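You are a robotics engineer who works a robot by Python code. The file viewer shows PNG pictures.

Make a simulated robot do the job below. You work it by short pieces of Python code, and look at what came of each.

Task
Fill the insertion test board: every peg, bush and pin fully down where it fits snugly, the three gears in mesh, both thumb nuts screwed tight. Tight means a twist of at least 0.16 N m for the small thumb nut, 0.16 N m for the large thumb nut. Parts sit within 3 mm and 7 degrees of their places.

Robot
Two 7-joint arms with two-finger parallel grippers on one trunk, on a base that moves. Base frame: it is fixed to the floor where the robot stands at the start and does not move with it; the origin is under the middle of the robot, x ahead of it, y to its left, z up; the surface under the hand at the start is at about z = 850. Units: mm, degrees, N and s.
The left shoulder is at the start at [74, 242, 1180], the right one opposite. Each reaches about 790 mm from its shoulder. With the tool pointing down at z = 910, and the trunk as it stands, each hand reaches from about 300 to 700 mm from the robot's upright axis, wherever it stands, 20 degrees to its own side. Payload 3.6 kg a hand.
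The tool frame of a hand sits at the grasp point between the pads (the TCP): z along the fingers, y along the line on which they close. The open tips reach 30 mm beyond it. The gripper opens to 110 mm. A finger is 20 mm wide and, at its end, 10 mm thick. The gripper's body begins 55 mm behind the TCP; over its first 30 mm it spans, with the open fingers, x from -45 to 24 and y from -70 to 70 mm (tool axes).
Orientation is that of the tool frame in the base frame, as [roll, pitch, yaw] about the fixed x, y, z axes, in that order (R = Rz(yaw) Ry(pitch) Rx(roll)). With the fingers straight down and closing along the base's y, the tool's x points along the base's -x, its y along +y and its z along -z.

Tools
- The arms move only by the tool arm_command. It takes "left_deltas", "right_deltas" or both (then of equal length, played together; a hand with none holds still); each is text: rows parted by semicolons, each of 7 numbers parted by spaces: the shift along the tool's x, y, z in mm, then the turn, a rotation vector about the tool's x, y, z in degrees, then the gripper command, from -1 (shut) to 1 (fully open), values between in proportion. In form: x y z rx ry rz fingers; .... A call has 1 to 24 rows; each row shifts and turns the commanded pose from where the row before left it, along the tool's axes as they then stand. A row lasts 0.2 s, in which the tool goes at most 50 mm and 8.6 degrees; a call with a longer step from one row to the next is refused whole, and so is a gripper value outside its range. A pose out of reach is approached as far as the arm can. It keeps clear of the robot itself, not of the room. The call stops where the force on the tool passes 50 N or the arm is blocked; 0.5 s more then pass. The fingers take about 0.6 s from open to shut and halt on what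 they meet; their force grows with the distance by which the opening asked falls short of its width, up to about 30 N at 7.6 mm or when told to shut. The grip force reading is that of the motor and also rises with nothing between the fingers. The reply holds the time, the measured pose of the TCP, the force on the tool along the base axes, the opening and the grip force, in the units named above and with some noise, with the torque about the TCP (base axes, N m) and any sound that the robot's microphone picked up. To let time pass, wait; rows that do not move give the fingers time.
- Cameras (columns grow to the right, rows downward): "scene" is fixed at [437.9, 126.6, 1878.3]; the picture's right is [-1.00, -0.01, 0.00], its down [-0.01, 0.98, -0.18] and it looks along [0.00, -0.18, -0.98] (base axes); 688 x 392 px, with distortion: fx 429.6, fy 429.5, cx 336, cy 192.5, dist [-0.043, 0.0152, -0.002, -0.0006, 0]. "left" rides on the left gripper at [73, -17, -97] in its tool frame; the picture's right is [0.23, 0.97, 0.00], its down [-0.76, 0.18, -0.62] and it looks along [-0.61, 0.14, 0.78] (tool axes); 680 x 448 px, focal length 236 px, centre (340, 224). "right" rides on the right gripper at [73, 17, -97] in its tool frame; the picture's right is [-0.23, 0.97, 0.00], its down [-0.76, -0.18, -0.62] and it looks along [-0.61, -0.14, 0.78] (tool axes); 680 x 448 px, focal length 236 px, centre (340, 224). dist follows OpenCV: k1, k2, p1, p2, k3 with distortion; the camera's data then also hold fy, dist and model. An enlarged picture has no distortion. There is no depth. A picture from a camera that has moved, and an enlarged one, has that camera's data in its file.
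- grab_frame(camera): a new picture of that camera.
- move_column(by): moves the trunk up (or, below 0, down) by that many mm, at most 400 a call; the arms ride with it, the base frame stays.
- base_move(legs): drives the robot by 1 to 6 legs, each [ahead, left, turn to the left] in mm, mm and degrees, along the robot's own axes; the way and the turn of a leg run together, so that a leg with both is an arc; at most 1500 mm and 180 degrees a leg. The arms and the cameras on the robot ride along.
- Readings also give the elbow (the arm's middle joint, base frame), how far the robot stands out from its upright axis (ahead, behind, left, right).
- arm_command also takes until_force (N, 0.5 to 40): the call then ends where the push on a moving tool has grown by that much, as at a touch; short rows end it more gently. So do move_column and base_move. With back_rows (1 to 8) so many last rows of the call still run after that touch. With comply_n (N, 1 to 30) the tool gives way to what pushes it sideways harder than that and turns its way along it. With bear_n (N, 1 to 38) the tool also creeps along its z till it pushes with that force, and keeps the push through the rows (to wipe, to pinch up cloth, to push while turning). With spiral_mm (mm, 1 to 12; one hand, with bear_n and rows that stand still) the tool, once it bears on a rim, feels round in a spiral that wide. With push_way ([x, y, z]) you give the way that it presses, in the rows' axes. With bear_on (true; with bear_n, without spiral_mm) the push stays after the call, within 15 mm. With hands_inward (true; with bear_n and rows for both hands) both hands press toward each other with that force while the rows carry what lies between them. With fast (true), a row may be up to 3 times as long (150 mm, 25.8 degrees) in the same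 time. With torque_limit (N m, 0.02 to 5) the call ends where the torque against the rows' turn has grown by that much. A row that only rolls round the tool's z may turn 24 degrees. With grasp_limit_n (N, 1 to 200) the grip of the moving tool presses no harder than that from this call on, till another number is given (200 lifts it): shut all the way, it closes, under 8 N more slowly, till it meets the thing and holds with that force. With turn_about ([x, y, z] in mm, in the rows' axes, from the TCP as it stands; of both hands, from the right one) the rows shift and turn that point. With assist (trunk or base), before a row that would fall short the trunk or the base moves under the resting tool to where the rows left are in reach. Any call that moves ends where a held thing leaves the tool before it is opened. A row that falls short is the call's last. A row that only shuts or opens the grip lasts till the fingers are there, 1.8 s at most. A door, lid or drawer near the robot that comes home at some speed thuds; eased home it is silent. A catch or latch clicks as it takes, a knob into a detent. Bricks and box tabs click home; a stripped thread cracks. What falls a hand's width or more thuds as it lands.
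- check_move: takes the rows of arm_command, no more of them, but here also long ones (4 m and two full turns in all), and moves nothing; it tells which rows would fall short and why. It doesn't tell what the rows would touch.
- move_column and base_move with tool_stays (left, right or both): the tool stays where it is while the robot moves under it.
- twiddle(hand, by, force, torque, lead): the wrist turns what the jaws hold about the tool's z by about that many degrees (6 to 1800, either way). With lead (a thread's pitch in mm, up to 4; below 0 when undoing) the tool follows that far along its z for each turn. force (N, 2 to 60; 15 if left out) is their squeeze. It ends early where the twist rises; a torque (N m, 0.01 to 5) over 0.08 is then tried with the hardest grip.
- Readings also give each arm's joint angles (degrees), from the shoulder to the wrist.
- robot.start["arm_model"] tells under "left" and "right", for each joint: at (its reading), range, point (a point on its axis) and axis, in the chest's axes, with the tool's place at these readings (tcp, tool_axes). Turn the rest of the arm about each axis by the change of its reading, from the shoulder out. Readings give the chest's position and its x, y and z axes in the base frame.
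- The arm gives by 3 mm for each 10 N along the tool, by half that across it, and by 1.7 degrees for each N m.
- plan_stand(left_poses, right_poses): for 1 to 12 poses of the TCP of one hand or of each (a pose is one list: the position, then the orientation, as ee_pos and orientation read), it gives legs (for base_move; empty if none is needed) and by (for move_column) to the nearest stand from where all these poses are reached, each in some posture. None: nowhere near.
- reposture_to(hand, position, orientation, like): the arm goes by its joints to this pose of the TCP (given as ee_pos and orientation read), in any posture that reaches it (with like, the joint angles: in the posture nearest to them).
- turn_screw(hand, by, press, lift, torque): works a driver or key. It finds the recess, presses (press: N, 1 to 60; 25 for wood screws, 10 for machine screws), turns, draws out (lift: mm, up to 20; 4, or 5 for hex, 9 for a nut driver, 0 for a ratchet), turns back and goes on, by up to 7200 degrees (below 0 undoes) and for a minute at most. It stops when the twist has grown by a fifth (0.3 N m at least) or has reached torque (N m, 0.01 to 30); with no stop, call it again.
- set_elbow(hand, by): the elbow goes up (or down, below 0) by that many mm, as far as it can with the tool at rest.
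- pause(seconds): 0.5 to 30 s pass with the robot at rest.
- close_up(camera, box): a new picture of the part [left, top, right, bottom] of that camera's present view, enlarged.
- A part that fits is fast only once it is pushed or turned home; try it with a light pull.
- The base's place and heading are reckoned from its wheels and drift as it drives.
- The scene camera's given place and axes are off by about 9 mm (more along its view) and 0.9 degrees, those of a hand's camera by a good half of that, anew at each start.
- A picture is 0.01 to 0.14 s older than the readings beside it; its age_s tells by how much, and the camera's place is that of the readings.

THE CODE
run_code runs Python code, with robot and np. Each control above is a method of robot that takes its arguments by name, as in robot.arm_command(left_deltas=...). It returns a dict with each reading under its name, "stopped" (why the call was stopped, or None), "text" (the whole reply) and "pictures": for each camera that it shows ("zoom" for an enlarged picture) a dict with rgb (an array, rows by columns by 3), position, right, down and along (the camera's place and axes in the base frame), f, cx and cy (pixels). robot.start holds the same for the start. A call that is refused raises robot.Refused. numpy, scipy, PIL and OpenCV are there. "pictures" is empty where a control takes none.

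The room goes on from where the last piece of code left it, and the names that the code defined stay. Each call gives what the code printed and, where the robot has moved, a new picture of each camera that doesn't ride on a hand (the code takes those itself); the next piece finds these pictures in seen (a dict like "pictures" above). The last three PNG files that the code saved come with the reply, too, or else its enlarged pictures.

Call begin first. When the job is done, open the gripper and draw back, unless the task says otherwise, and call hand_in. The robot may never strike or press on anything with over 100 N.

Request:
begin()

```text
The code runs in /workdir/runs/start0.
clock: 0.0
left_ee_pos: [455.1, 72.8, 1208.3]
left_orientation: [180.0, -0.1, -180.0]
left_force: [0.1, 0.1, 0.1]
left_moment: [-0.01, 0.01, -0.01]
left_finger_gap: 109.8
left_finger_force: 0.1
left_joint angles: [135.1, 20.8, -99.1, 89.0, 163.0, -117.1, 106.3]
left_elbow: [320.5, 325.4, 1354.2]
right_ee_pos: [419.8, -218.1, 1157.1]
right_orientation: [180.0, -0.1, 180.0]
right_force: [-0.4, -0.3, 0.1]
right_moment: [0.0, 0.01, 0.02]
right_finger_gap: 110.0
right_finger_force: 0.1
right_joint angles: [125.2, 49.3, -90.7, 112.1, -111.1, 126.3, -159.7]
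right_elbow: [274.3, -458.3, 1280.7]
trunk travel left (down, up): [-296.0, 467.0]
robot x, y, heading: [2.6, -1.1, -0.1]
stands out: [509.0, 270.0, 392.0, 522.0]
chest position: [55.3, 1.2, 1182.4]
chest axes: [[0.9884, 0.0, -0.1517], [0.0, 1.0, 0.0001], [0.1517, -0.0001, 0.9884]]
at 0 s; pictures: scene
```

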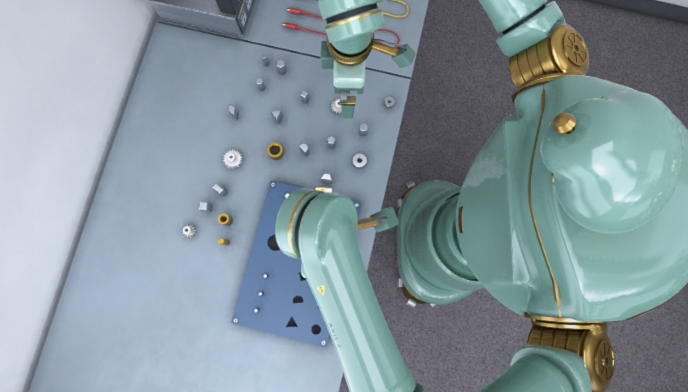

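```python
from PIL import Image
import cv2, os, json
print(robot.start.keys())
print(robot.start['arm_model'])
def save(p,name):
    Image.fromarray(p['rgb']).save(name)
for c in ['left','right']:
    r=robot.grab_frame(camera=c)
    p=r['pictures'][c]
    print({k:v for k,v in p.items() if k!='rgb'})
    save(p,c+'.png')
r=robot.close_up(camera='scene',box=[160,30,430,370])
print(r['text'])
p=r['pictures']['zoom'];print(p['rgb'].shape,{k:v for k,v in p.items() if k!='rgb'});save(p,'z.png')
```

```text
dict_keys(['stopped', 'text', 'clock', 'left_ee_pos', 'left_orientation', 'left_force', 'left_moment', 'left_finger_gap', 'left_finger_force', 'left_joint angles', 'left_elbow', 'right_ee_pos', 'right_orientation', 'right_force', 'right_moment', 'right_finger_gap', 'right_finger_force', 'right_joint angles', 'right_elbow', 'trunk travel left (down, up)', 'robot x, y, heading', 'stands out', 'chest position', 'chest axes', 'pictures', 'arm_model'])
{'left': {'at': [135.1, 20.83, -99.06, 88.99, 163.01, -117.1, 106.31], 'range': [[-66.0, 170.0], [-23.0, 147.0], [-147.0, 147.0], [2.0, 144.0], [-164.0, 164.0], [-164.0, 164.0], [-172.0, 172.0]], 'point': [[19.3, 173.8, 0.2], [19.3, 241.8, 0.2], [81.0, 275.1, 62.2], [235.5, 325.9, 210.8], [288.8, 252.2, 243.9], [361.4, 72.7, 273.1], [369.7, 72.7, 218.8]], 'axis': [[0.0, -1.0, 0.0001], [-0.7087, 0.0001, 0.7055], [-0.6594, -0.3557, -0.6623], [0.6603, 0.1471, -0.7364], [-0.3708, 0.9166, -0.1495], [-0.8976, 0.2426, 0.3682], [-0.1518, 0.0001, 0.9884]], 'slides': [False, False, False, False, False, False, False], 'tcp': [390.2, 72.7, 85.3], 'tool_axes': [[-0.9884, -0.0008, -0.1518], [-0.0008, 1.0, -0.0002], [0.1518, -0.0001, -0.9884]]}, 'right': {'at': [125.2, 49.29, -90.74, 112.08, -111.06, 126.3, -159.66], 'range': [[-66.0, 170.0],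 [-23.0, 147.0], [-147.0, 147.0], [2.0, 144.0], [-164.0, 164.0], [-164.0, 164.0], [-172.0, 172.0]], 'point': [[19.3, -173.6, 0.2], [19.3, -241.6, 0.2], [69.2, -312.6, 35.4], [203.8, -459.1, 130.1], [260.1, -390.5, 168.3], [334.6, -216.3, 218.0], [342.9, -216.3, 163.7]], 'axis': [[0.0, -1.0, 0.0001], [0.5769, -0.0001, -0.8168], [0.5327, -0.758, 0.3763], [-0.5688, 0.0085, 0.8224], [0.3804, 0.8893, 0.2539], [-0.222, 0.8117, -0.5403], [0.1513, -0.0004, -0.9885]], 'slides': [False, False, False, False, False, False, False], 'tcp': [363.4, -216.4, 30.2], 'tool_axes': [[-0.9885, -0.0003, -0.1513], [-0.0002, 1.0, -0.0004], [0.1513, -0.0004, -0.9885]]}}
{'position': array([ 380.1,   56.2, 1304.5]), 'right': array([-2.288e-01,  9.735e-01, -1.000e-04]), 'down': array([0.7618, 0.1791, 0.6226]), 'along': array([ 0.6061,  0.1423, -0.7826]), 'f': 236.3, 'cx': 340.0, 'cy': 224.0, 'age_s': 0.029}
{'position': array([ 345.9, -200.1, 1254.5]), 'right': array([ 0.2278,  0.9737, -0.    ]), 'down': array([ 0.762 , -0.1782,  0.6226]), 'along': array([ 0.6062, -0.1418, -0.7826]), 'f': 236.3, 'cx': 340.0, 'cy': 224.0, 'age_s': 0.045}
1.13 times; it has an f, cx and cy of its own
(389, 688, 3) {'position': array([ 437.9,  126.6, 1878.3]), 'right': array([-1.    , -0.0086,  0.    ]), 'down': array([-0.0085,  0.9839, -0.1786]), 'along': array([ 0.0015, -0.1786, -0.9839]), 'f': 484.8, 'cx': 391.0, 'cy': 184.9, 'age_s': 0.046}
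at 0 s; pictures: left.png, right.png, z.png
```

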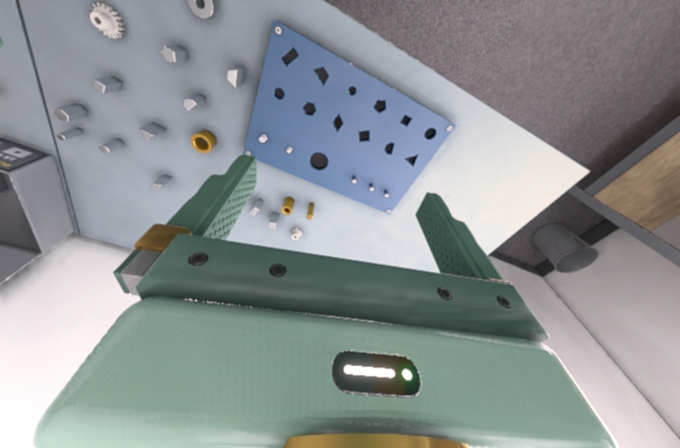

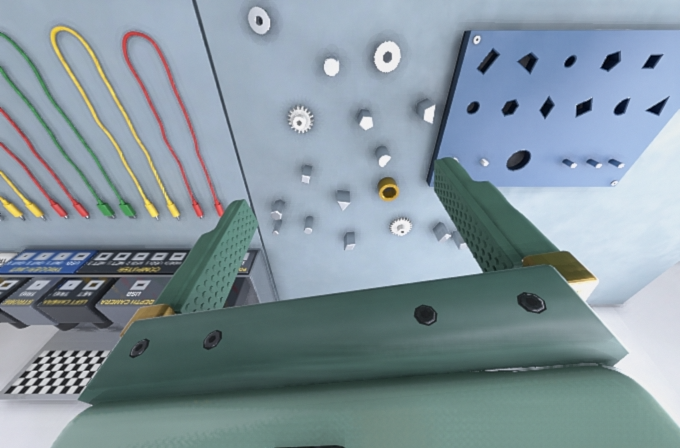

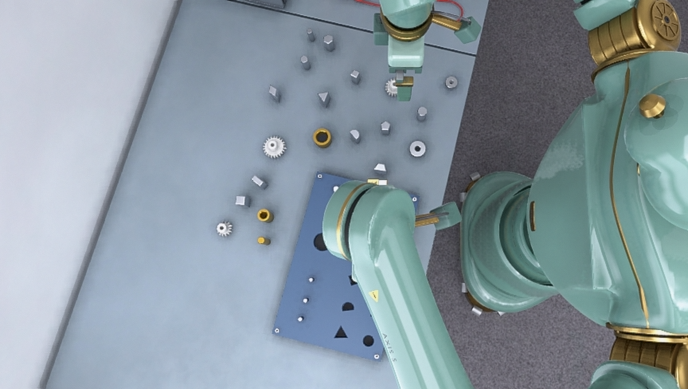

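```python
import time
from scipy.spatial.transform import Rotation as Rot
np.set_printoptions(precision=2,suppress=True,linewidth=160)
S={'last':robot.start}
def upd(r):
    if 'left_ee_pos' in r: S['last']=r
    return r
def pose(h):
    r=S['last']
    return np.array(r[h+'_ee_pos'],float), Rot.from_euler('xyz',r[h+'_orientation'],degrees=True).as_matrix()
def Rdown(yaw):
    # yaw=0: start orientation (tool x = -base x); yaw about base z
    return Rot.from_euler('z',yaw,degrees=True).as_matrix()@np.diag([-1.,1,-1])
GR={'left':1.0,'right':1.0}
def rows_to(p0,R0,p1,R1,g,step=40,rstep=8,minrows=1):
    d=p1-p0; rv=Rot.from_matrix(R0.T@R1).as_rotvec()
    n=int(max(minrows,np.ceil(np.linalg.norm(d)/step),np.ceil(np.degrees(np.linalg.norm(rv))/rstep)))
    rows=[];R=R0.copy()
    for i in range(n):
        dl=R.T@(d/n)
        rows.append(list(dl)+list(np.degrees(rv/n))+[g])
        R=R@Rot.from_rotvec(rv/n).as_matrix()
    return rows
def fmt(rows): return '; '.join(' '.join('%.4f'%v for v in r) for r in rows)
def cmd(h,rows,**kw):
    r=robot.arm_command(**{h+'_deltas':fmt(rows)},**kw)
    return upd(r)
def brief(r,h):
    print(h,'t',r['clock'],'pos',r[h+'_ee_pos'],'ori',r[h+'_orientation'],'F',r[h+'_force'],'M',r[h+'_moment'],'gap',r[h+'_finger_gap'],'gf',r[h+'_finger_force'],'stop:',r['stopped'])
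p,R=pose('left')
rows=rows_to(p,R,np.array([380,330,1180.]),Rdown(0),1)
print(robot.check_move(left_deltas=fmt(rows))['text'])
r=cmd('left',rows); print(r['text']); print(r.keys())
```

```text
every row is in reach
clock: 2.0
left_ee_pos: [377.6, 328.2, 1177.9]
left_orientation: [-179.9, -0.1, -180.0]
left_force: [0.0, -0.2, -0.5]
left_moment: [0.0, -0.03, 0.01]
left_finger_gap: 109.8
left_finger_force: 0.1
left_joint angles: [154.5, 66.2, -119.1, 116.2, 163.9, -126.9, 92.4]
left_elbow: [168.2, 517.9, 1298.1]
right_ee_pos: [419.2, -218.7, 1156.1]
right_orientation: [180.0, -0.1, 180.0]
right_force: [-0.8, -0.8, 0.8]
right_moment: [0.01, 0.03, -0.02]
right_finger_gap: 110.0
right_finger_force: 0.2
right_joint angles: [125.0, 49.3, -90.8, 112.1, -111.1, 126.1, -159.6]
right_elbow: [277.7, -460.5, 1282.0]
left joints allow a turn about the tool's z of: [260.0, -90.0]
trunk travel left (down, up): [-296.0, 467.0]
robot x, y, heading: [2.6, -1.1, -0.1]
stands out: [475.0, 270.0, 590.0, 523.0]
chest position: [55.3, -1.3, 1183.7]
chest axes: [[0.9886, 0.0, -0.1505], [0.0001, 1.0, 0.0004], [0.1505, -0.0004, 0.9886]]
dict_keys(['stopped', 'text', 'clock', 'left_ee_pos', 'left_orientation', 'left_force', 'left_moment', 'left_finger_gap', 'left_finger_force', 'left_joint angles', 'left_elbow', 'right_ee_pos', 'right_orientation', 'right_force', 'right_moment', 'right_finger_gap', 'right_finger_force', 'right_joint angles', 'right_elbow', "left joints allow a turn about the tool's z of", 'trunk travel left (down, up)', 'robot x, y, heading', 'stands out', 'chest position', 'chest axes', 'pictures'])
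at 2 s; pictures: scene
```

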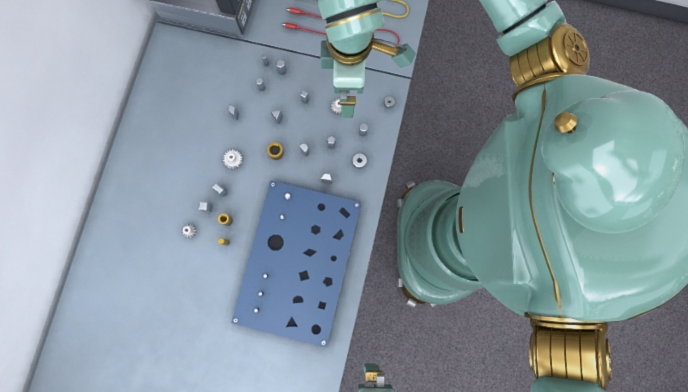

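```python
p,R=pose('right')
rows=rows_to(p,R,np.array([330,-420,1160.]),Rdown(0),1)
print(robot.check_move(right_deltas=fmt(rows))['text'])
r=cmd('right',rows); brief(r,'right')
def zoom(cam,box,name=None):
    r=robot.close_up(camera=cam,box=[float(b) for b in box]); p=r['pictures']['zoom']
    if name: save(p,name)
    return p
Z={}
Z['board']=zoom('scene',[220,170,380,355],'a.png')
Z['p1']=zoom('scene',[210,50,410,190],'b.png')
Z['p2']=zoom('scene',[160,140,300,260],'c.png')
for k in Z: print(k,Z[k]['rgb'].shape,Z[k]['f'],Z[k]['cx'],Z[k]['cy'])
```

```text
right hand would fall short: row 4, 5, 6 (row 4: joint 1, 7 at its end (1 is at the shoulder); short by 23.0 mm and 0.0 degrees; another posture of the arm reaches the last pose; with assist the robot looks for a place from which the rows are in reach)
right t 3.8 pos [368.6, -329.2, 1159.2] ori [180.0, 0.0, 179.8] F [-0.4, 0.7, -0.2] M [0.0, -0.01, 0.02] gap 110.0 gf 0.1 stop: None
board (389, 688, 3) 893.4 419.5 46.6
p1 (389, 688, 3) 1185.3 416.1 395.1
p2 (389, 688, 3) 1380.6 686.7 169.2
at 4 s; pictures: scene, a.png, b.png, c.png
```

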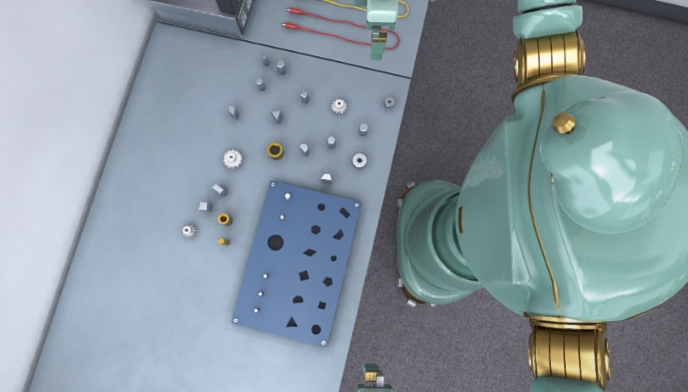

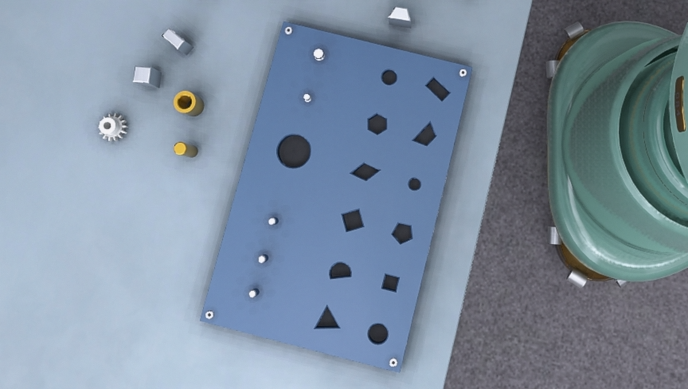

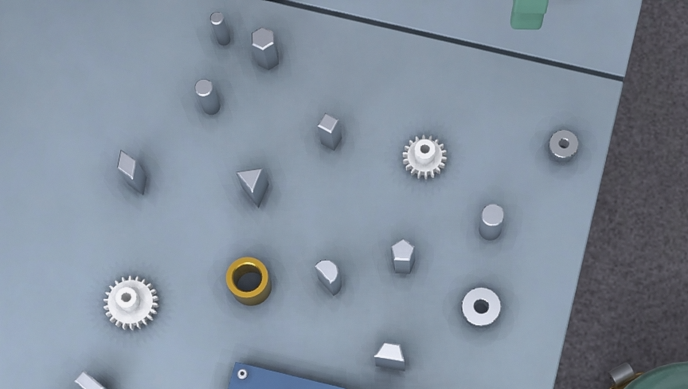

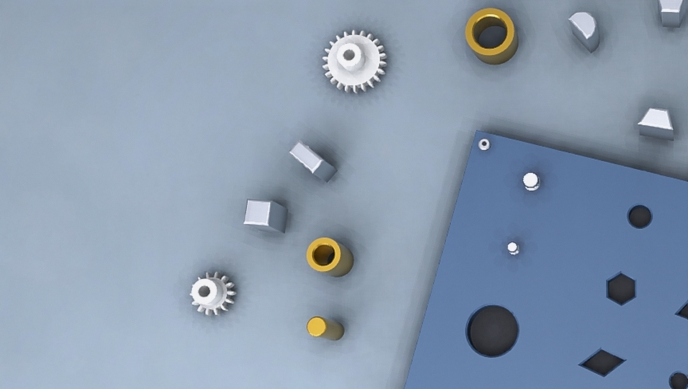

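```python
def ray(p,u,v):
    d=p['right']*(u-p['cx'])/p['f']+p['down']*(v-p['cy'])/p['f']+p['along']
    return d/np.linalg.norm(d)
def hit(p,u,v,z):
    d=ray(p,u,v); return p['position']+d*(z-p['position'][2])/d[2]
def proj(p,X):
    X=np.asarray(X,float)-p['position']
    M=np.linalg.inv(np.array([p['right'],p['down'],p['along']]).T)
    c=X@M.T
    return np.stack([p['cx']+p['f']*c[...,0]/c[...,2],p['cy']+p['f']*c[...,1]/c[...,2]],-1)
t=time.time()
tiles=[]
for y in range(45,350,58):
    for x in [170,280] if y<240 else [220,]:
        tiles.append(zoom('scene',[x,y,x+118,y+66]))
for y in [219,277,300]:
    tiles.append(zoom('scene',[260,y,260+118,y+66]))
print(time.time()-t,len(tiles),tiles[0]['f'],tiles[0]['cx'],tiles[0]['cy'])
def mosaic(tiles,f,x0,y0,W,H):
    out=np.zeros((H,W,3),np.uint8)
    for p in tiles:
        s=f/p['f']
        M=np.array([[s,0,-s*p['cx']-x0],[0,s,-s*p['cy']-y0]])
        w=cv2.warpAffine(p['rgb'],M,(W,H),flags=cv2.INTER_CUBIC)
        m=cv2.warpAffine(np.ones(p['rgb'].shape[:2],np.uint8),M,(W,H),flags=cv2.INTER_NEAREST)
        m=cv2.erode(m,np.ones((5,5),np.uint8))>0
        out[m]=w[m]
    q=dict(tiles[0]);q.update(rgb=out,f=f,cx=-x0,cy=-y0);return q
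f=429.6*6
SM=mosaic(tiles,f,(170-336)*6,(45-192.5)*6,230*6,315*6)
Image.fromarray(SM['rgb'][:950]).save('a.png');Image.fromarray(SM['rgb'][780:]).save('b.png')
print(S['last']['clock'])
```

```text
Traceback (most recent call last):
  File "code4", line 16, in <module>
    tiles.append(zoom('scene',[x,y,x+118,y+66]))
                 ~~~~^^^^^^^^^^^^^^^^^^^^^^^^^^
  File "code3", line 7, in zoom
    r=robot.close_up(camera=cam,box=[float(b) for b in box]); p=r['pictures']['zoom']
Refused: 401.0 is not a number from 0 to 392
at 4 s; pictures: 020_zoom.png, 021_zoom.png, 022_zoom.png
```

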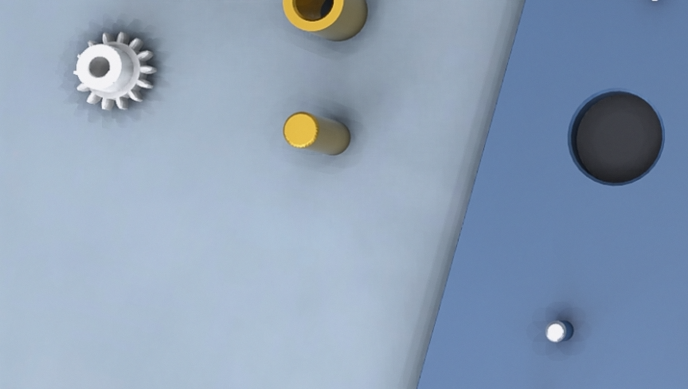

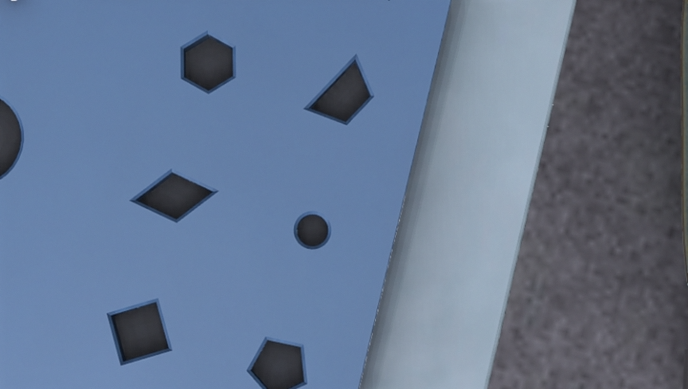

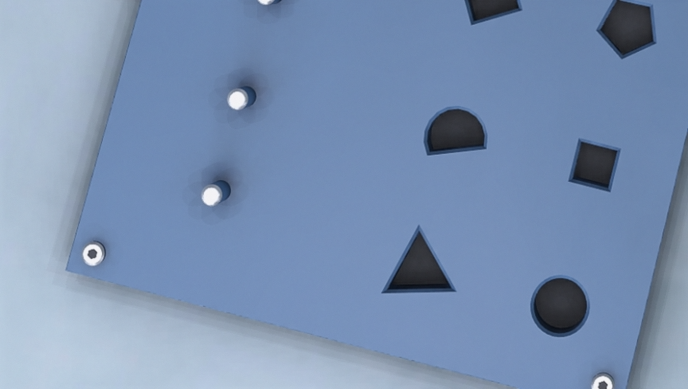

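```python
def mosaic(tiles,f,x0,y0,W,H):
    out=np.zeros((H,W,3),np.uint8)
    for p in tiles:
        s=f/p['f']
        M=np.array([[s,0,-s*p['cx']-x0],[0,s,-s*p['cy']-y0]])
        w=cv2.warpAffine(p['rgb'],M,(W,H),flags=cv2.INTER_CUBIC)
        m=cv2.warpAffine(np.ones(p['rgb'].shape[:2],np.uint8),M,(W,H),flags=cv2.INTER_NEAREST)
        m=cv2.erode(m,np.ones((5,5),np.uint8))>0
        out[m]=w[m]
    q=dict(tiles[0]);q.update(rgb=out,f=f,cx=-x0,cy=-y0);return q
def scene_mosaic():
    tiles=[]
    for y in range(45,300,60):
        for x in [170,284]:
            tiles.append(zoom('scene',[x,y,x+118,y+66]))
    return mosaic(tiles,429.6*6,(170-336)*6,(45-192.5)*6,232*6,306*6)
t=time.time();SM=scene_mosaic();print(time.time()-t)
Image.fromarray(SM['rgb'][:900]).save('a.png');Image.fromarray(SM['rgb'][780:]).save('b.png')
```

```text
6.152038097381592
at 4 s; pictures: a.png, b.png
```

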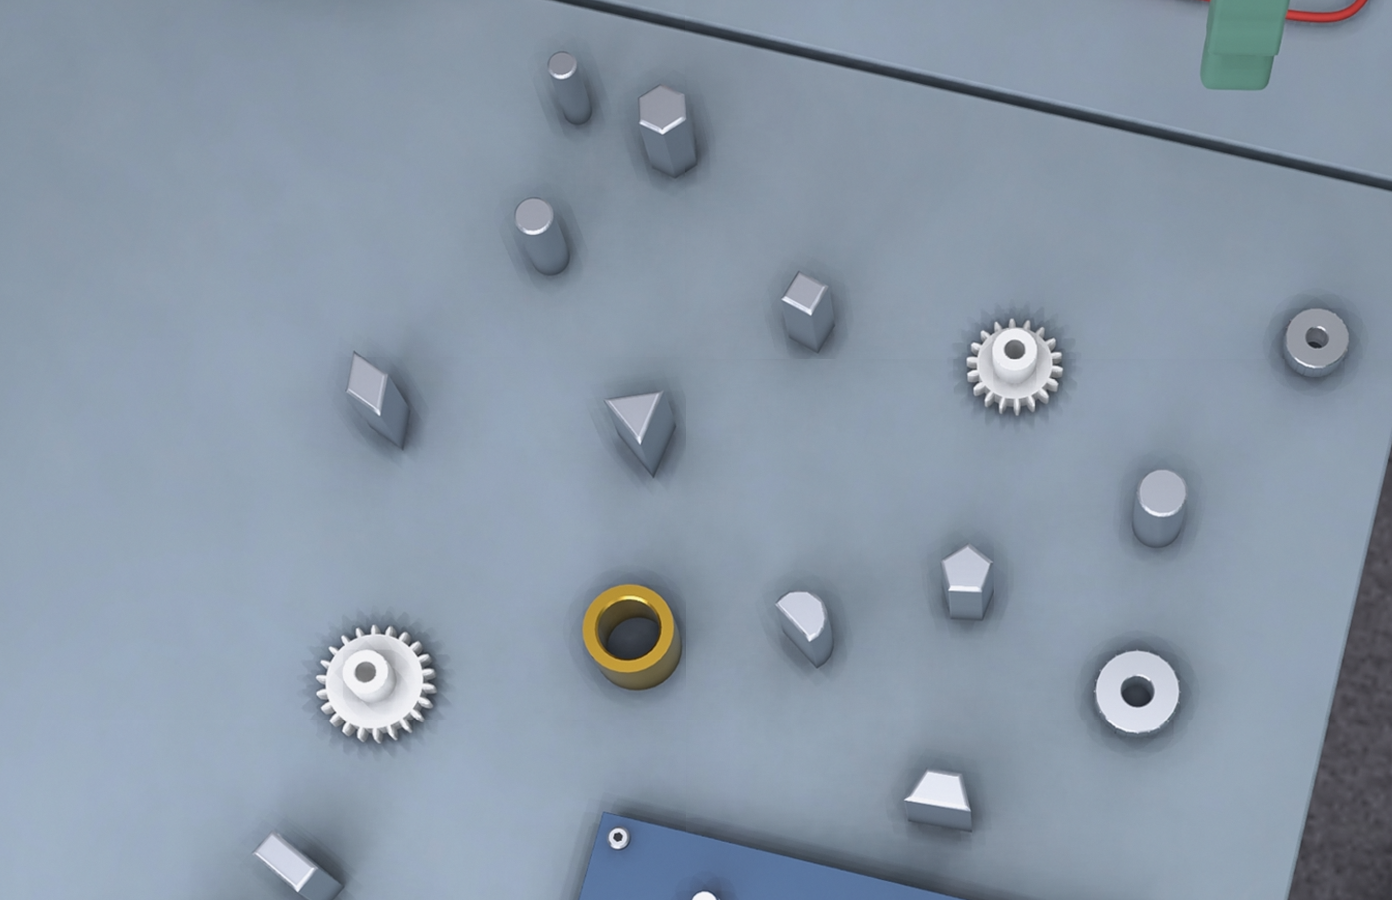

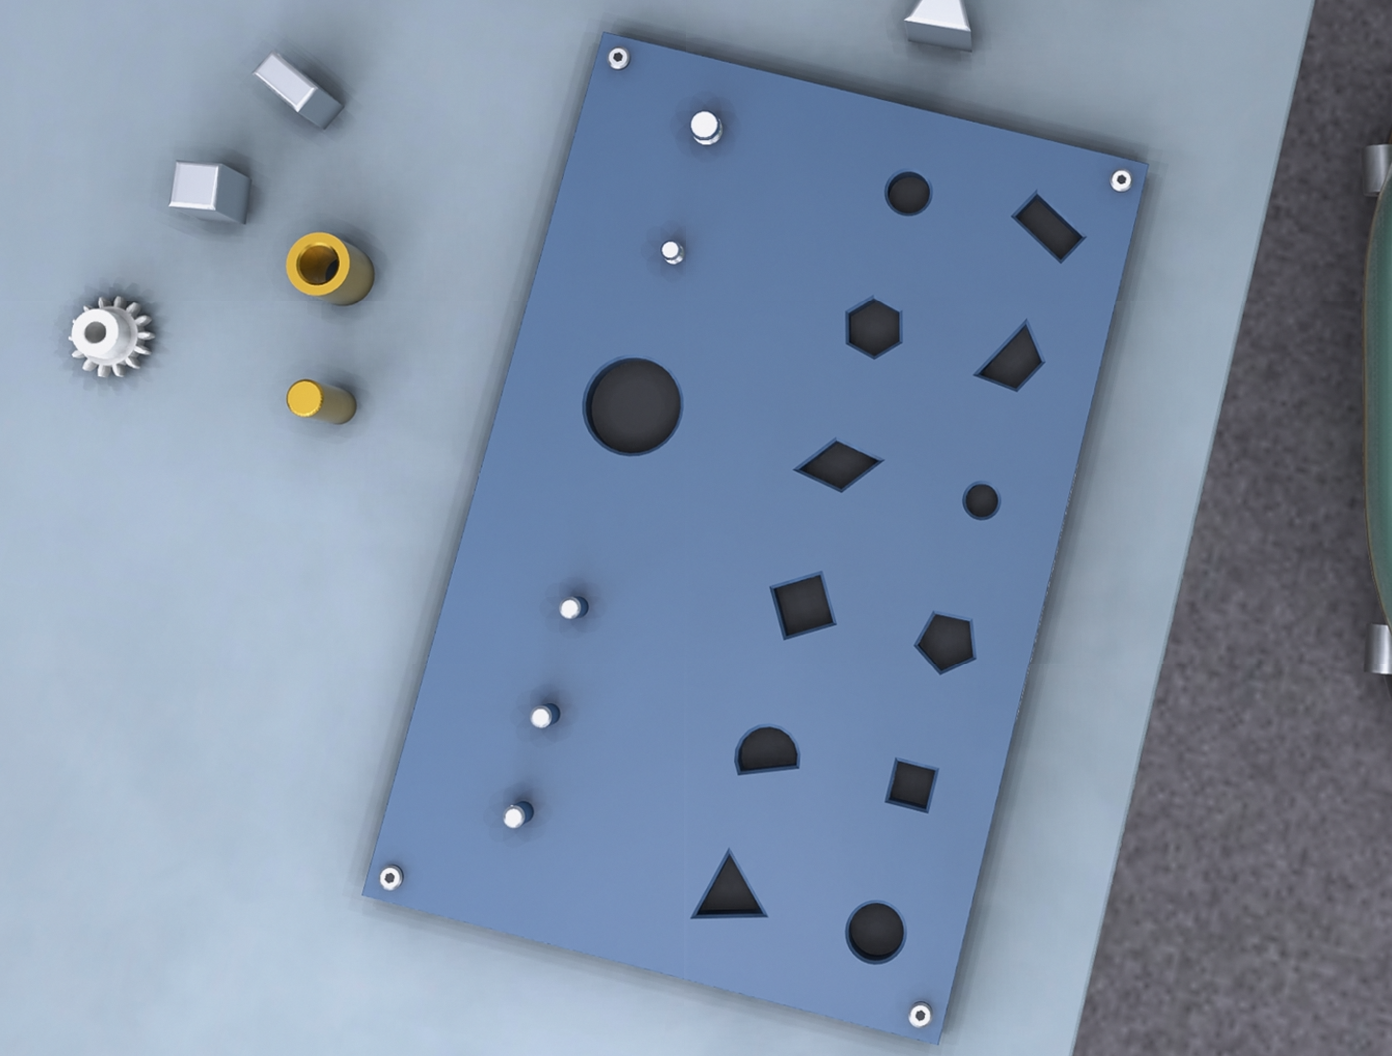

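```python
PX={'r_s':(562,65),'hex':(662,108),'r_m':(534,215),'sq_s':(805,292),'rhom':(368,381),'tri':(640,410),'gear_m':(1014,348),'nut_s':(1317,337),'r_l':(1162,492),'pent':(967,570),'D':(803,612),'bush_l':(629,629),'gear_l':(366,672),'nut_l':(1137,691),'trap':(940,790),'rect':(285,860),'sq_l':(195,964),'bush_s':(318,1044),'gear_s':(95,1112),'pin':(305,1178)}
HX={'r_m':(908,193),'rect':(1048,227),'hex':(874,327),'trap':(1015,358),'rhom':(839,465),'r_s':(981,500),'sq_l':(803,605),'pent':(946,642),'D':(767,750),'sq_s':(911,785),'tri':(729,894),'r_l':(876,932),'big':(632,405),'stud_l':(705,125),'stud_s':(671,250),'sh1':(570,608),'sh2':(541,717),'sh3':(514,817),'c1':(618,57),'c2':(1121,180),'c3':(390,878),'c4':(920,1015)}
HX={k:(v[0],v[1]+780) for k,v in HX.items()}
for k,v in PX.items(): print(k,hit(SM,*v,865 if 'nut' in k else 895))
print()
for k,v in HX.items(): print(k,hit(SM,*v,895 if k[:2] in('st','sh') else 870))
print(hit(SM,1392,440,850),hit(SM,1075,1836,850))
r=robot.grab_frame(camera='scene');print(r.keys()); print({k:v for k,v in r['pictures']['scene'].items() if k!='rgb'})
```

```text
r_s [ 620.94 -393.28  895.  ]
hex [ 579.19 -374.61  895.  ]
r_m [ 629.79 -327.36  895.  ]
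sq_s [ 518.79 -295.08  895.  ]
rhom [ 693.63 -255.63  895.  ]
tri [ 583.88 -244.31  895.  ]
gear_m [ 434.04 -271.87  895.  ]
nut_s [ 308.04 -289.94  865.  ]
r_l [ 374.58 -211.73  895.  ]
pent [ 451.99 -178.73  895.  ]
D [ 516.64 -160.92  895.  ]
bush_l [ 585.19 -153.37  895.  ]
gear_l [ 688.12 -134.97  895.  ]
nut_l [ 383.02 -137.7   865.  ]
trap [461.58 -89.39 895.  ]
rect [715.64 -59.38 895.  ]
sq_l [747.98 -18.28 895.  ]
bush_s [698.83  12.3  895.  ]
gear_s [782.48  39.11 895.  ]
pin [700.92  63.49 895.  ]

r_m [473.9  -20.79 870.  ]
rect [418.52  -7.73 870.  ]
hex [486.43  32.3  870.  ]
trap [431.15  43.95 870.  ]
rhom [499.09  85.96 870.  ]
r_s [443.9   98.91 870.  ]
sq_l [511.88 139.37 870.  ]
pent [456.79 152.81 870.  ]
D [524.38 193.62 870.  ]
sq_s [469.42 206.06 870.  ]
tri [537.4  246.46 870.  ]
r_l [481.8  259.73 870.  ]
big [580.14  63.5  870.  ]
stud_l [552.   -43.05 895.  ]
stud_s [563.65   5.74 895.  ]
sh1 [597.27 140.91 895.  ]
sh2 [606.53 180.76 895.  ]
sh3 [615.05 216.81 895.  ]
c1 [590.4  -74.59 870.  ]
c2 [389.74 -26.71 870.  ]
c3 [665.37 241.75 870.  ]
c4 [464.85 289.37 870.  ]
[ 275.34 -250.79  850.  ] [406.28 306.97 850.  ]
dict_keys(['stopped', 'text', 'taken', 'pictures'])
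{'position': array([ 437.9,  126.6, 1878.3]), 'right': array([-1.  , -0.01,  0.  ]), 'down': array([-0.01,  0.98, -0.18]), 'along': array([ 0.  , -0.18, -0.98]), 'f': 429.6, 'cx': 336.0, 'cy': 192.5, 'fy': 429.5, 'dist': array([-0.04,  0.02, -0.  , -0.  ,  0.  ]), 'model': 'radial', 'age_s': 0.075}
at 4 s; pictures: none, as the robot has not moved
```

```python
P0={k:hit(SM,*v,865 if 'nut' in k else 895) for k,v in PX.items()}
H0={k:hit(SM,*v,895 if k[:2] in('st','sh') else 870) for k,v in HX.items()}
def ps(names,hand,z=910,yaw=0):
    L=[[float(q[0]),float(q[1]),z,180,0,180+yaw] for q in names]
    r=robot.plan_stand(**{hand+'_poses':L}); return r['text']
ext=[P0[k] for k in ['r_s','nut_s','rhom','gear_s','pin']]+[H0[k] for k in ['r_l','sh3','rect']]
for h in ['left','right']:
    print(h,'all',ps(ext,h))
    print(h,'near',ps([P0[k] for k in ['r_s','nut_s','rhom','gear_l']]+[H0[k] for k in ['r_l','sh3','rect']],h))
    print(h,'far',ps([P0[k] for k in ['gear_s','pin','sq_l','rect']]+[H0[k] for k in ['sh3','rect','big']],h))
A=[]
for i in range(6):
    r=upd(robot.pause(seconds=0.5)); A.append(r['right_ee_pos']+r['right_orientation']+r['left_ee_pos']+r['robot x, y, heading'])
print(np.array(A))
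for i in range(4):
    p=robot.grab_frame(camera='right')['pictures']['right']; print(p['position'],p['along'].tolist())
save(p,'a.png')
```

```text
left all legs: [[150.0, -75.0, 0.0], [0.0, 0.0, -90.0]]
by: 200.0
left near legs: [[150.0, -75.0, 0.0], [0.0, 0.0, -90.0]]
by: 200.0
left far legs: [[150.0, -75.0, 0.0], [0.0, 0.0, -30.0]]
by: 100.0
right all legs: [[225.0, 150.0, 0.0]]
by: 100.0
right near legs: [[225.0, 150.0, 0.0]]
by: 100.0
right far legs: [[225.0, 450.0, 0.0], [0.0, 0.0, 15.0]]
by: 0.0
[[ 368.8 -329.2 1159.1 -179.9    0.   179.8  377.8  328.5 1177.2    2.6   -1.1   -0.1]
 [ 368.9 -329.2 1159.  -179.9    0.   179.8  377.8  328.5 1177.2    2.6   -1.1   -0.1]
 [ 368.9 -329.2 1159.  -179.9    0.   179.8  377.9  328.5 1177.2    2.6   -1.1   -0.1]
 [ 368.9 -329.2 1159.  -179.9    0.   179.8  377.9  328.5 1177.2    2.6   -1.1   -0.1]
 [ 368.9 -329.2 1159.  -179.9    0.   179.8  377.9  328.5 1177.2    2.6   -1.1   -0.1]
 [ 368.9 -329.2 1159.  -179.9    0.   179.8  377.9  328.5 1177.2    2.6   -1.1   -0.1]]
[ 294.4 -312.6 1254.4] [0.6071, -0.1442, -0.7814]
[ 294.4 -312.6 1254.4] [0.6071, -0.1442, -0.7814]
[ 294.4 -312.6 1254.4] [0.6071, -0.1442, -0.7814]
[ 294.4 -312.6 1254.4] [0.6071, -0.1442, -0.7814]
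at 7 s; pictures: scene, a.png
```

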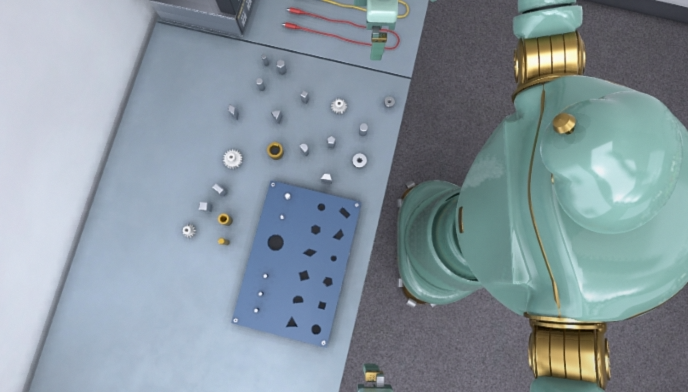

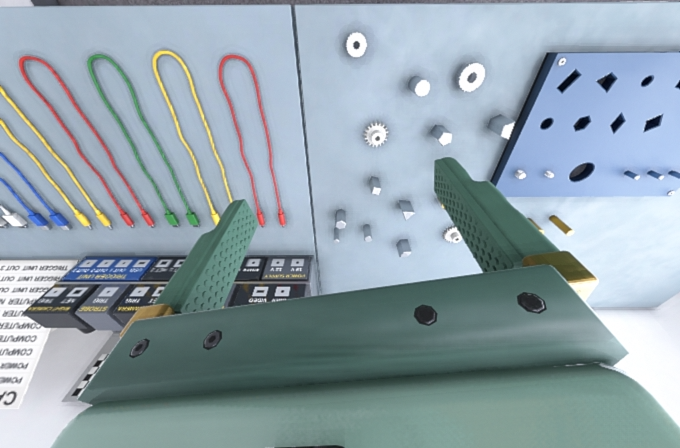

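```python
AM=robot.start['arm_model']
def fk(h,q,full=False):
    m=AM[h]; R=np.eye(3); t=np.zeros(3); pts=[];axs=[]
    for i in range(7):
        a=np.array(m['axis'][i]);a=a/np.linalg.norm(a); p=np.array(m['point'][i])
        pts.append(R@p+t);axs.append(R@a)
        Ri=Rot.from_rotvec(a*np.radians(q[i]-m['at'][i])).as_matrix()
        t=R@(p-Ri@p)+t; R=R@Ri
    P=R@np.array(m['tcp'])+t; RR=R@np.array(m['tool_axes']).T
    return (P,RR,np.array(pts),np.array(axs)) if full else (P,RR)
def chest():
    r=S['last']; return np.array(r['chest position']),np.array(r['chest axes']).T
for h in ['left','right']:
    c,C=chest(); P,RR=fk(h,S['last'][h+'_joint angles']); print(c+C@P,pose(h)[0]); print(C@RR)
    P,RR,pts,axs=fk(h,[0,0,0,0,0,0,0],True); print(pts,axs,P,RR)
p=robot.grab_frame(camera='left')['pictures']['left'];save(p,'a.png')
zoom('scene',[330,130,560,350],'b.png');
```

```text
[ 377.12  328.43 1178.06] [ 377.9  328.5 1177.2]
[[-1.  0. -0.]
 [ 0.  1.  0.]
 [ 0.  0. -1.]]
[[  19.3   173.8     0.2 ]
 [  19.3   241.8     0.19]
 [  19.37  241.8   -93.41]
 [  48.6   241.73 -311.76]
 [  19.42  241.75 -404.04]
 [  19.47  241.79 -599.86]
 [  19.51  241.75 -654.79]] [[ 0.   -1.    0.  ]
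 [ 1.    0.    0.  ]
 [-0.    0.    1.  ]
 [-0.   -1.    0.  ]
 [-0.   -0.    1.  ]
 [-0.   -0.87  0.5 ]
 [-0.   -0.    1.  ]] [  19.6   241.78 -789.85] [[-1. -0.  0.]
 [-0.  1.  0.]
 [-0.  0. -1.]]
[ 367.25 -329.03 1158.85] [ 368.9 -329.2 1159. ]
[[-1.  0.  0.]
 [ 0.  1. -0.]
 [-0. -0. -1.]]
[[  19.3  -173.6     0.2 ]
 [  19.29 -241.6     0.21]
 [  19.31 -241.63  -93.44]
 [  48.63 -241.74 -311.81]
 [  19.55 -241.73 -403.95]
 [  19.67 -241.79 -599.82]
 [  19.71 -241.82 -654.75]] [[ 0.   -1.    0.  ]
 [-1.   -0.   -0.  ]
 [ 0.   -0.   -1.  ]
 [ 0.   -1.    0.  ]
 [ 0.   -0.   -1.  ]
 [ 0.   -0.87 -0.5 ]
 [ 0.   -0.   -1.  ]] [  19.86 -241.87 -789.82] [[-1. -0.  0.]
 [-0.  1. -0.]
 [-0. -0. -1.]]
at 7 s; pictures: a.png, b.png
```

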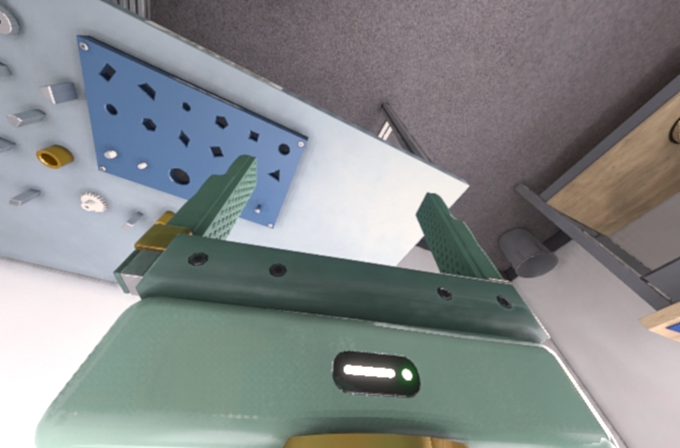

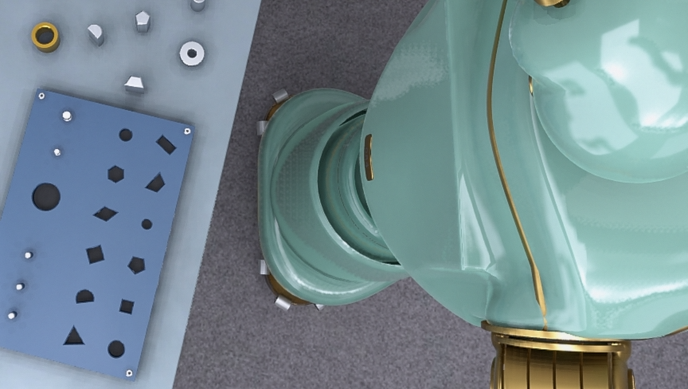

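```python
p,R=pose('left')
rows=rows_to(p,R,np.array([300,380,1100.]),Rdown(-100),1)
print(robot.check_move(left_deltas=fmt(rows))['text'])
r=cmd('left',rows); brief(r,'left'); print(r['left_joint angles'],r['chest position'])
p=robot.grab_frame(camera='left')['pictures']['left'];Image.fromarray(p['rgb'][::-1,::-1]).resize((1360,896)).save('a.png');print(p['position'])
```

```text
every row is in reach
left t 9.9 pos [303.1, 382.5, 1103.9] ori [179.8, 0.0, 80.1] F [0.0, 0.0, -0.1] M [-0.01, -0.03, -0.02] gap 109.8 gf 0.2 stop: None
[140.1, 91.4, -104.5, 133.8, 163.4, -141.2, 0.6] [54.8, -0.2, 1181.8]
[ 298.9  456.2 1198.7]
at 10 s; pictures: scene, a.png
```

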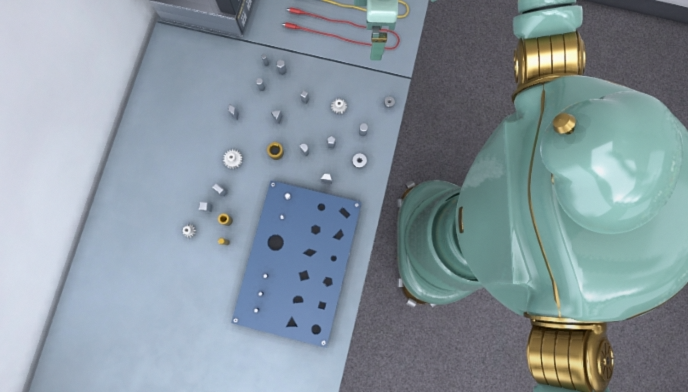

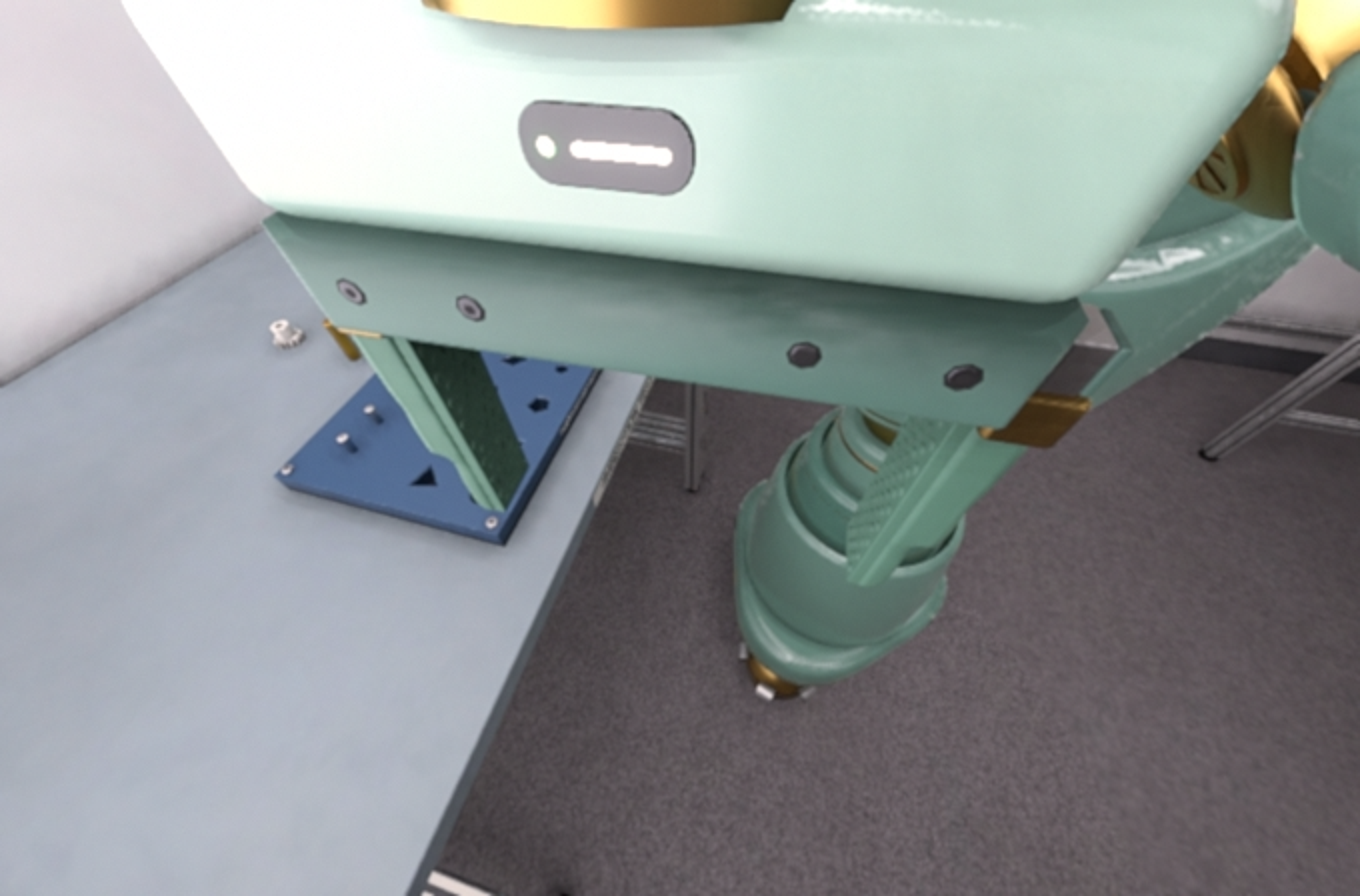

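```python
from scipy.optimize import least_squares
def rod(a,th):
    K=np.array([[0,-a[2],a[1]],[a[2],0,-a[0]],[-a[1],a[0],0]]); return np.eye(3)+np.sin(th)*K+(1-np.cos(th))*K@K
KM={}
for h in AM:
    m=AM[h]; KM[h]=(np.array([np.array(a)/np.linalg.norm(a) for a in m['axis']]),np.array(m['point']),np.array(m['at']),np.array(m['tcp']),np.array(m['tool_axes']).T,np.array(m['range']))
def fk(h,q,full=False):
    ax,pt,at,tcp,TA,rg=KM[h]; R=np.eye(3); t=np.zeros(3); pts=[];axs=[]
    for i in range(7):
        pts.append(R@pt[i]+t);axs.append(R@ax[i])
        Ri=rod(ax[i],np.radians(q[i]-at[i])); t=R@(pt[i]-Ri@pt[i])+t; R=R@Ri
    P=R@tcp+t; RR=R@TA
    return (P,RR,np.array(pts),np.array(axs)) if full else (P,RR)
def ik(h,P,R,q0,it=60,k=0.3):
    rg=KM[h][5]; q=np.array(q0,float); mid=rg.mean(1); hw=(rg[:,1]-rg[:,0])/2
    for i in range(it):
        p,r,pts,axs=fk(h,q,True)
        e=np.r_[(P-p)/300,Rot.from_matrix(R@r.T).as_rotvec()]
        J=np.vstack([np.cross(axs,p-pts).T/300,axs.T])
        Ji=J.T@np.linalg.inv(J@J.T+1e-3*np.eye(6))
        g=-((q-mid)/hw)**5*(k if i<it-10 else 0)
        dq=Ji@e+(np.eye(7)-Ji@J)@g
        dq*=min(1,0.4/(np.abs(dq).max()+1e-9))
        q=np.clip(q+np.degrees(dq),rg[:,0],rg[:,1])
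    p,r,pts,axs=fk(h,q,True)
    err=np.linalg.norm(P-p)+np.degrees(np.linalg.norm(Rot.from_matrix(R@r.T).as_rotvec()))*3
    return q,err,np.min(np.minimum(q-rg[:,0],rg[:,1]-q)),pts[3]
def Rz(a): return Rot.from_euler('z',a,degrees=True).as_matrix()
C0=np.array(robot.start['chest axes']).T
TG={k:P0[k] for k in ['r_s','nut_s','rhom','gear_s','r_l']}; TG.update({'H'+k:H0[k] for k in ['r_l','sh3','rect','stud_l']})
def evalstand(u,v,hd,dz,seed,yaw=0,z=900):
    b=Rz(-13.4)@np.array([u,v,0.]); Rb=Rz(hd); c=b+Rb@np.array([52.7,0,1182.4+dz]); C=Rb@C0
    print('stand',b,hd,dz)
    for k,q in TG.items():
        P=C.T@(np.array([q[0],q[1],z])-c); qq,err,mg,el=ik('right',P,C.T@Rdown(yaw),seed)
        print('  ',k,qq.round(0),round(err,1),round(mg,1),(c+C@el).round(0))
for seed in ([100,50,-90,90,-100,120,-150],[60,50,-60,90,60,-100,0]):
    evalstand(80,190,15,0,seed)
evalstand(80,190,15,80,seed)
```

```text
stand [121.85 166.29   0.  ] 15 0
   r_s [  55.   93.  -67.   75. -107.   84. -172.] 107.8 0.0 [ 350. -347. 1181.]
   nut_s [  19.  135.  -96.  140. -132.    9. -132.] 0.0 4.5 [ 279. -290. 1378.]
   rhom [ 105.   77. -115.   81. -110.   85. -172.] 44.7 0.0 [ 423. -312. 1178.]
   gear_s [  99.   34. -110.   63. -106.   86. -163.] 0.0 8.8 [ 558. -124. 1171.]
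   r_l [  18.  130.  -73.  144. -132.   31. -124.] 47.0 0.0 [ 302. -303. 1356.]
   Hr_l [ 103.   11. -111.  110. -117.   83.  -90.] 0.0 33.9 [ 563.    1. 1191.]
   Hsh3 [ 101.   21. -110.   93. -113.   84. -118.] 0.0 37.1 [ 567.  -53. 1183.]
   Hrect [  85.   72. -105.  144. -148.   99. -110.] 96.4 0.0 [ 441. -297. 1144.]
   Hstud_l [  91.   74. -101.  129. -131.   92. -135.] 0.0 14.9 [ 439. -300. 1160.]
stand [121.85 166.29   0.  ] 15 0
   r_s [ 40.  93. -53.  75. 123. -83.  20.] 0.0 41.4 [ 351. -346. 1185.]
   nut_s [ 20. 136. -97. 140.  58. -10.  47.] 0.0 4.4 [ 273. -291. 1377.]
   rhom [  53.   75.  -50.   81.  112. -102.   49.] 0.0 51.9 [ 412. -313. 1122.]
   gear_s [  79.   34.  -70.   63.  107. -110.   76.] 0.0 54.1 [ 546. -127. 1098.]
   r_l [ 33. 127. -81. 144.  73. -41.  64.] 46.1 0.0 [ 260. -321. 1334.]
   Hr_l [  96.   13. -104.  110.  110.  -92.  140.] 0.0 31.8 [ 564.   -9. 1160.]
   Hsh3 [  88.   23.  -92.   93.  111. -102.  117.] 0.0 46.2 [ 562.  -66. 1124.]
   Hrect [  62.   72.  -81.  144.   97. -108.  131.] 92.9 0.0 [ 425. -302. 1111.]
   Hstud_l [  65.   73.  -72.  129.  106. -103.  102.] 0.0 14.9 [ 428. -303. 1123.]
stand [121.85 166.29   0.  ] 15 80
   r_s [ 22.  84. -40.  68. 116. -75.  15.] 0.0 48.2 [ 366. -338. 1216.]
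   nut_s [  23.  118. -102.  132.   22.  -18.   87.] 0.0 12.4 [ 293. -337. 1375.]
   rhom [ 42.  68. -43.  74. 102. -93.  42.] 0.0 61.8 [ 416. -297. 1159.]
   gear_s [  68.   28.  -58.   54.   92. -104.   67.] 0.0 50.7 [ 532. -101. 1125.]
   r_l [ 17. 111. -78. 139.  47. -38.  87.] 0.0 4.8 [ 326. -341. 1344.]
   Hr_l [  75.   14.  -96.  103.   96. -101.  138.] 0.0 33.8 [ 539.  -21. 1132.]
   Hsh3 [  72.   21.  -84.   86.   97. -102.  112.] 0.0 43.9 [ 538.  -60. 1128.]
   Hrect [  33.   66.  -68.  144.   78. -105.  123.] 3.8 0.0 [ 395. -294. 1126.]
   Hstud_l [ 45.  67. -63. 122.  91. -96.  96.] 0.0 22.1 [ 419. -292. 1153.]
at 10 s; pictures: none, as the robot has not moved
```

```python
r=upd(robot.base_move(legs=[[0,200,0],[90,0,0]])); print(r['text'])
c,C=chest()
Pt=np.array([470,-60,1100.])
q,err,mg,el=ik('right',C.T@(Pt-c),C.T@Rdown(0),[60,60,-60,110,100,-100,80]); print(q,err,mg,c+C@el)
```

```text
clock: 12.8
left_ee_pos: [393.6, 574.6, 1102.1]
left_orientation: [179.8, 0.0, 80.0]
left_force: [-0.7, -0.6, -0.3]
left_moment: [0.02, -0.04, -0.04]
left_finger_gap: 109.8
left_finger_force: 0.0
left_joint angles: [140.1, 91.4, -104.5, 133.9, 163.5, -141.3, 1.0]
left_elbow: [189.7, 747.4, 1183.4]
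right_ee_pos: [457.6, -135.2, 1158.1]
right_orientation: [-179.9, 0.1, 179.6]
right_force: [0.0, 0.8, 0.0]
right_moment: [-0.01, 0.01, -0.01]
right_finger_gap: 110.0
right_finger_force: 0.1
right_joint angles: [168.8, 64.1, -138.1, 120.3, -97.1, 114.5, -172.7]
right_elbow: [233.8, -322.2, 1315.1]
trunk travel left (down, up): [-295.0, 468.0]
robot x, y, heading: [92.5, 195.5, -0.5]
stands out: [421.0, 325.0, 621.0, 590.0]
chest position: [145.9, 194.4, 1181.7]
chest axes: [[0.9883, -0.0045, -0.1524], [0.0045, 1.0, -0.0002], [0.1524, -0.0005, 0.9883]]
[ 127.38   60.77 -100.15  125.85  148.29 -115.37  102.63] 4.020142379630046e-13 15.710776026408752 [ 320.91 -306.28 1259.64]
at 13 s; pictures: scene
```

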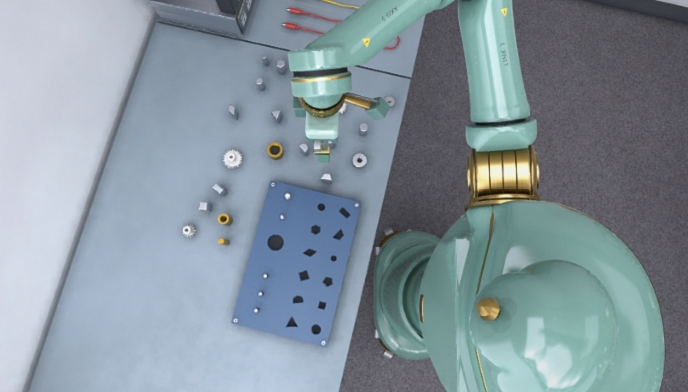

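```python
c,C=chest()
Pt=np.array([520,-40,1080.])
q,err,mg,el=ik('right',C.T@(Pt-c),C.T@Rdown(0),[60,60,-60,110,100,-100,80]); print(q,err,mg,c+C@el)
r=upd(robot.reposture_to(hand='right',position=Pt.tolist(),orientation=[180,0,180],like=q.tolist())); print(r['text'])
p=robot.grab_frame(camera='right')['pictures']['right'];save(p,'a.png');print(p['position'])
```

```text
[ 120.28   53.16  -98.81  116.12  142.02 -112.41   98.75] 3.8981249173941187e-13 21.980121341749992 [ 360.   -280.59 1252.11]
clock: 18.7
left_ee_pos: [393.1, 574.5, 1102.3]
left_orientation: [179.8, 0.0, 80.0]
left_force: [-0.7, -0.5, 0.5]
left_moment: [-0.02, 0.0, -0.02]
left_finger_gap: 109.8
left_finger_force: 0.1
left_joint angles: [140.0, 91.4, -104.0, 133.9, 163.9, -141.6, 1.3]
left_elbow: [187.8, 749.5, 1186.4]
right_ee_pos: [520.7, -39.5, 1080.1]
right_orientation: [-179.8, 0.2, -179.8]
right_force: [-0.1, 0.2, 0.2]
right_moment: [0.03, 0.0, 0.01]
right_finger_gap: 110.0
right_finger_force: 0.2
right_joint angles: [121.5, 52.9, -100.1, 116.1, 142.0, -111.7, 98.1]
right_elbow: [361.0, -279.5, 1255.5]
trunk travel left (down, up): [-295.0, 468.0]
robot x, y, heading: [92.3, 195.5, -0.5]
stands out: [486.0, 325.0, 621.0, 540.0]
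chest position: [145.2, 193.7, 1180.6]
chest axes: [[0.9882, -0.0045, -0.1531], [0.0045, 1.0, -0.0001], [0.1531, -0.0006, 0.9882]]
[ 448.3  -23.  1177.6]
at 19 s; pictures: scene, a.png
```

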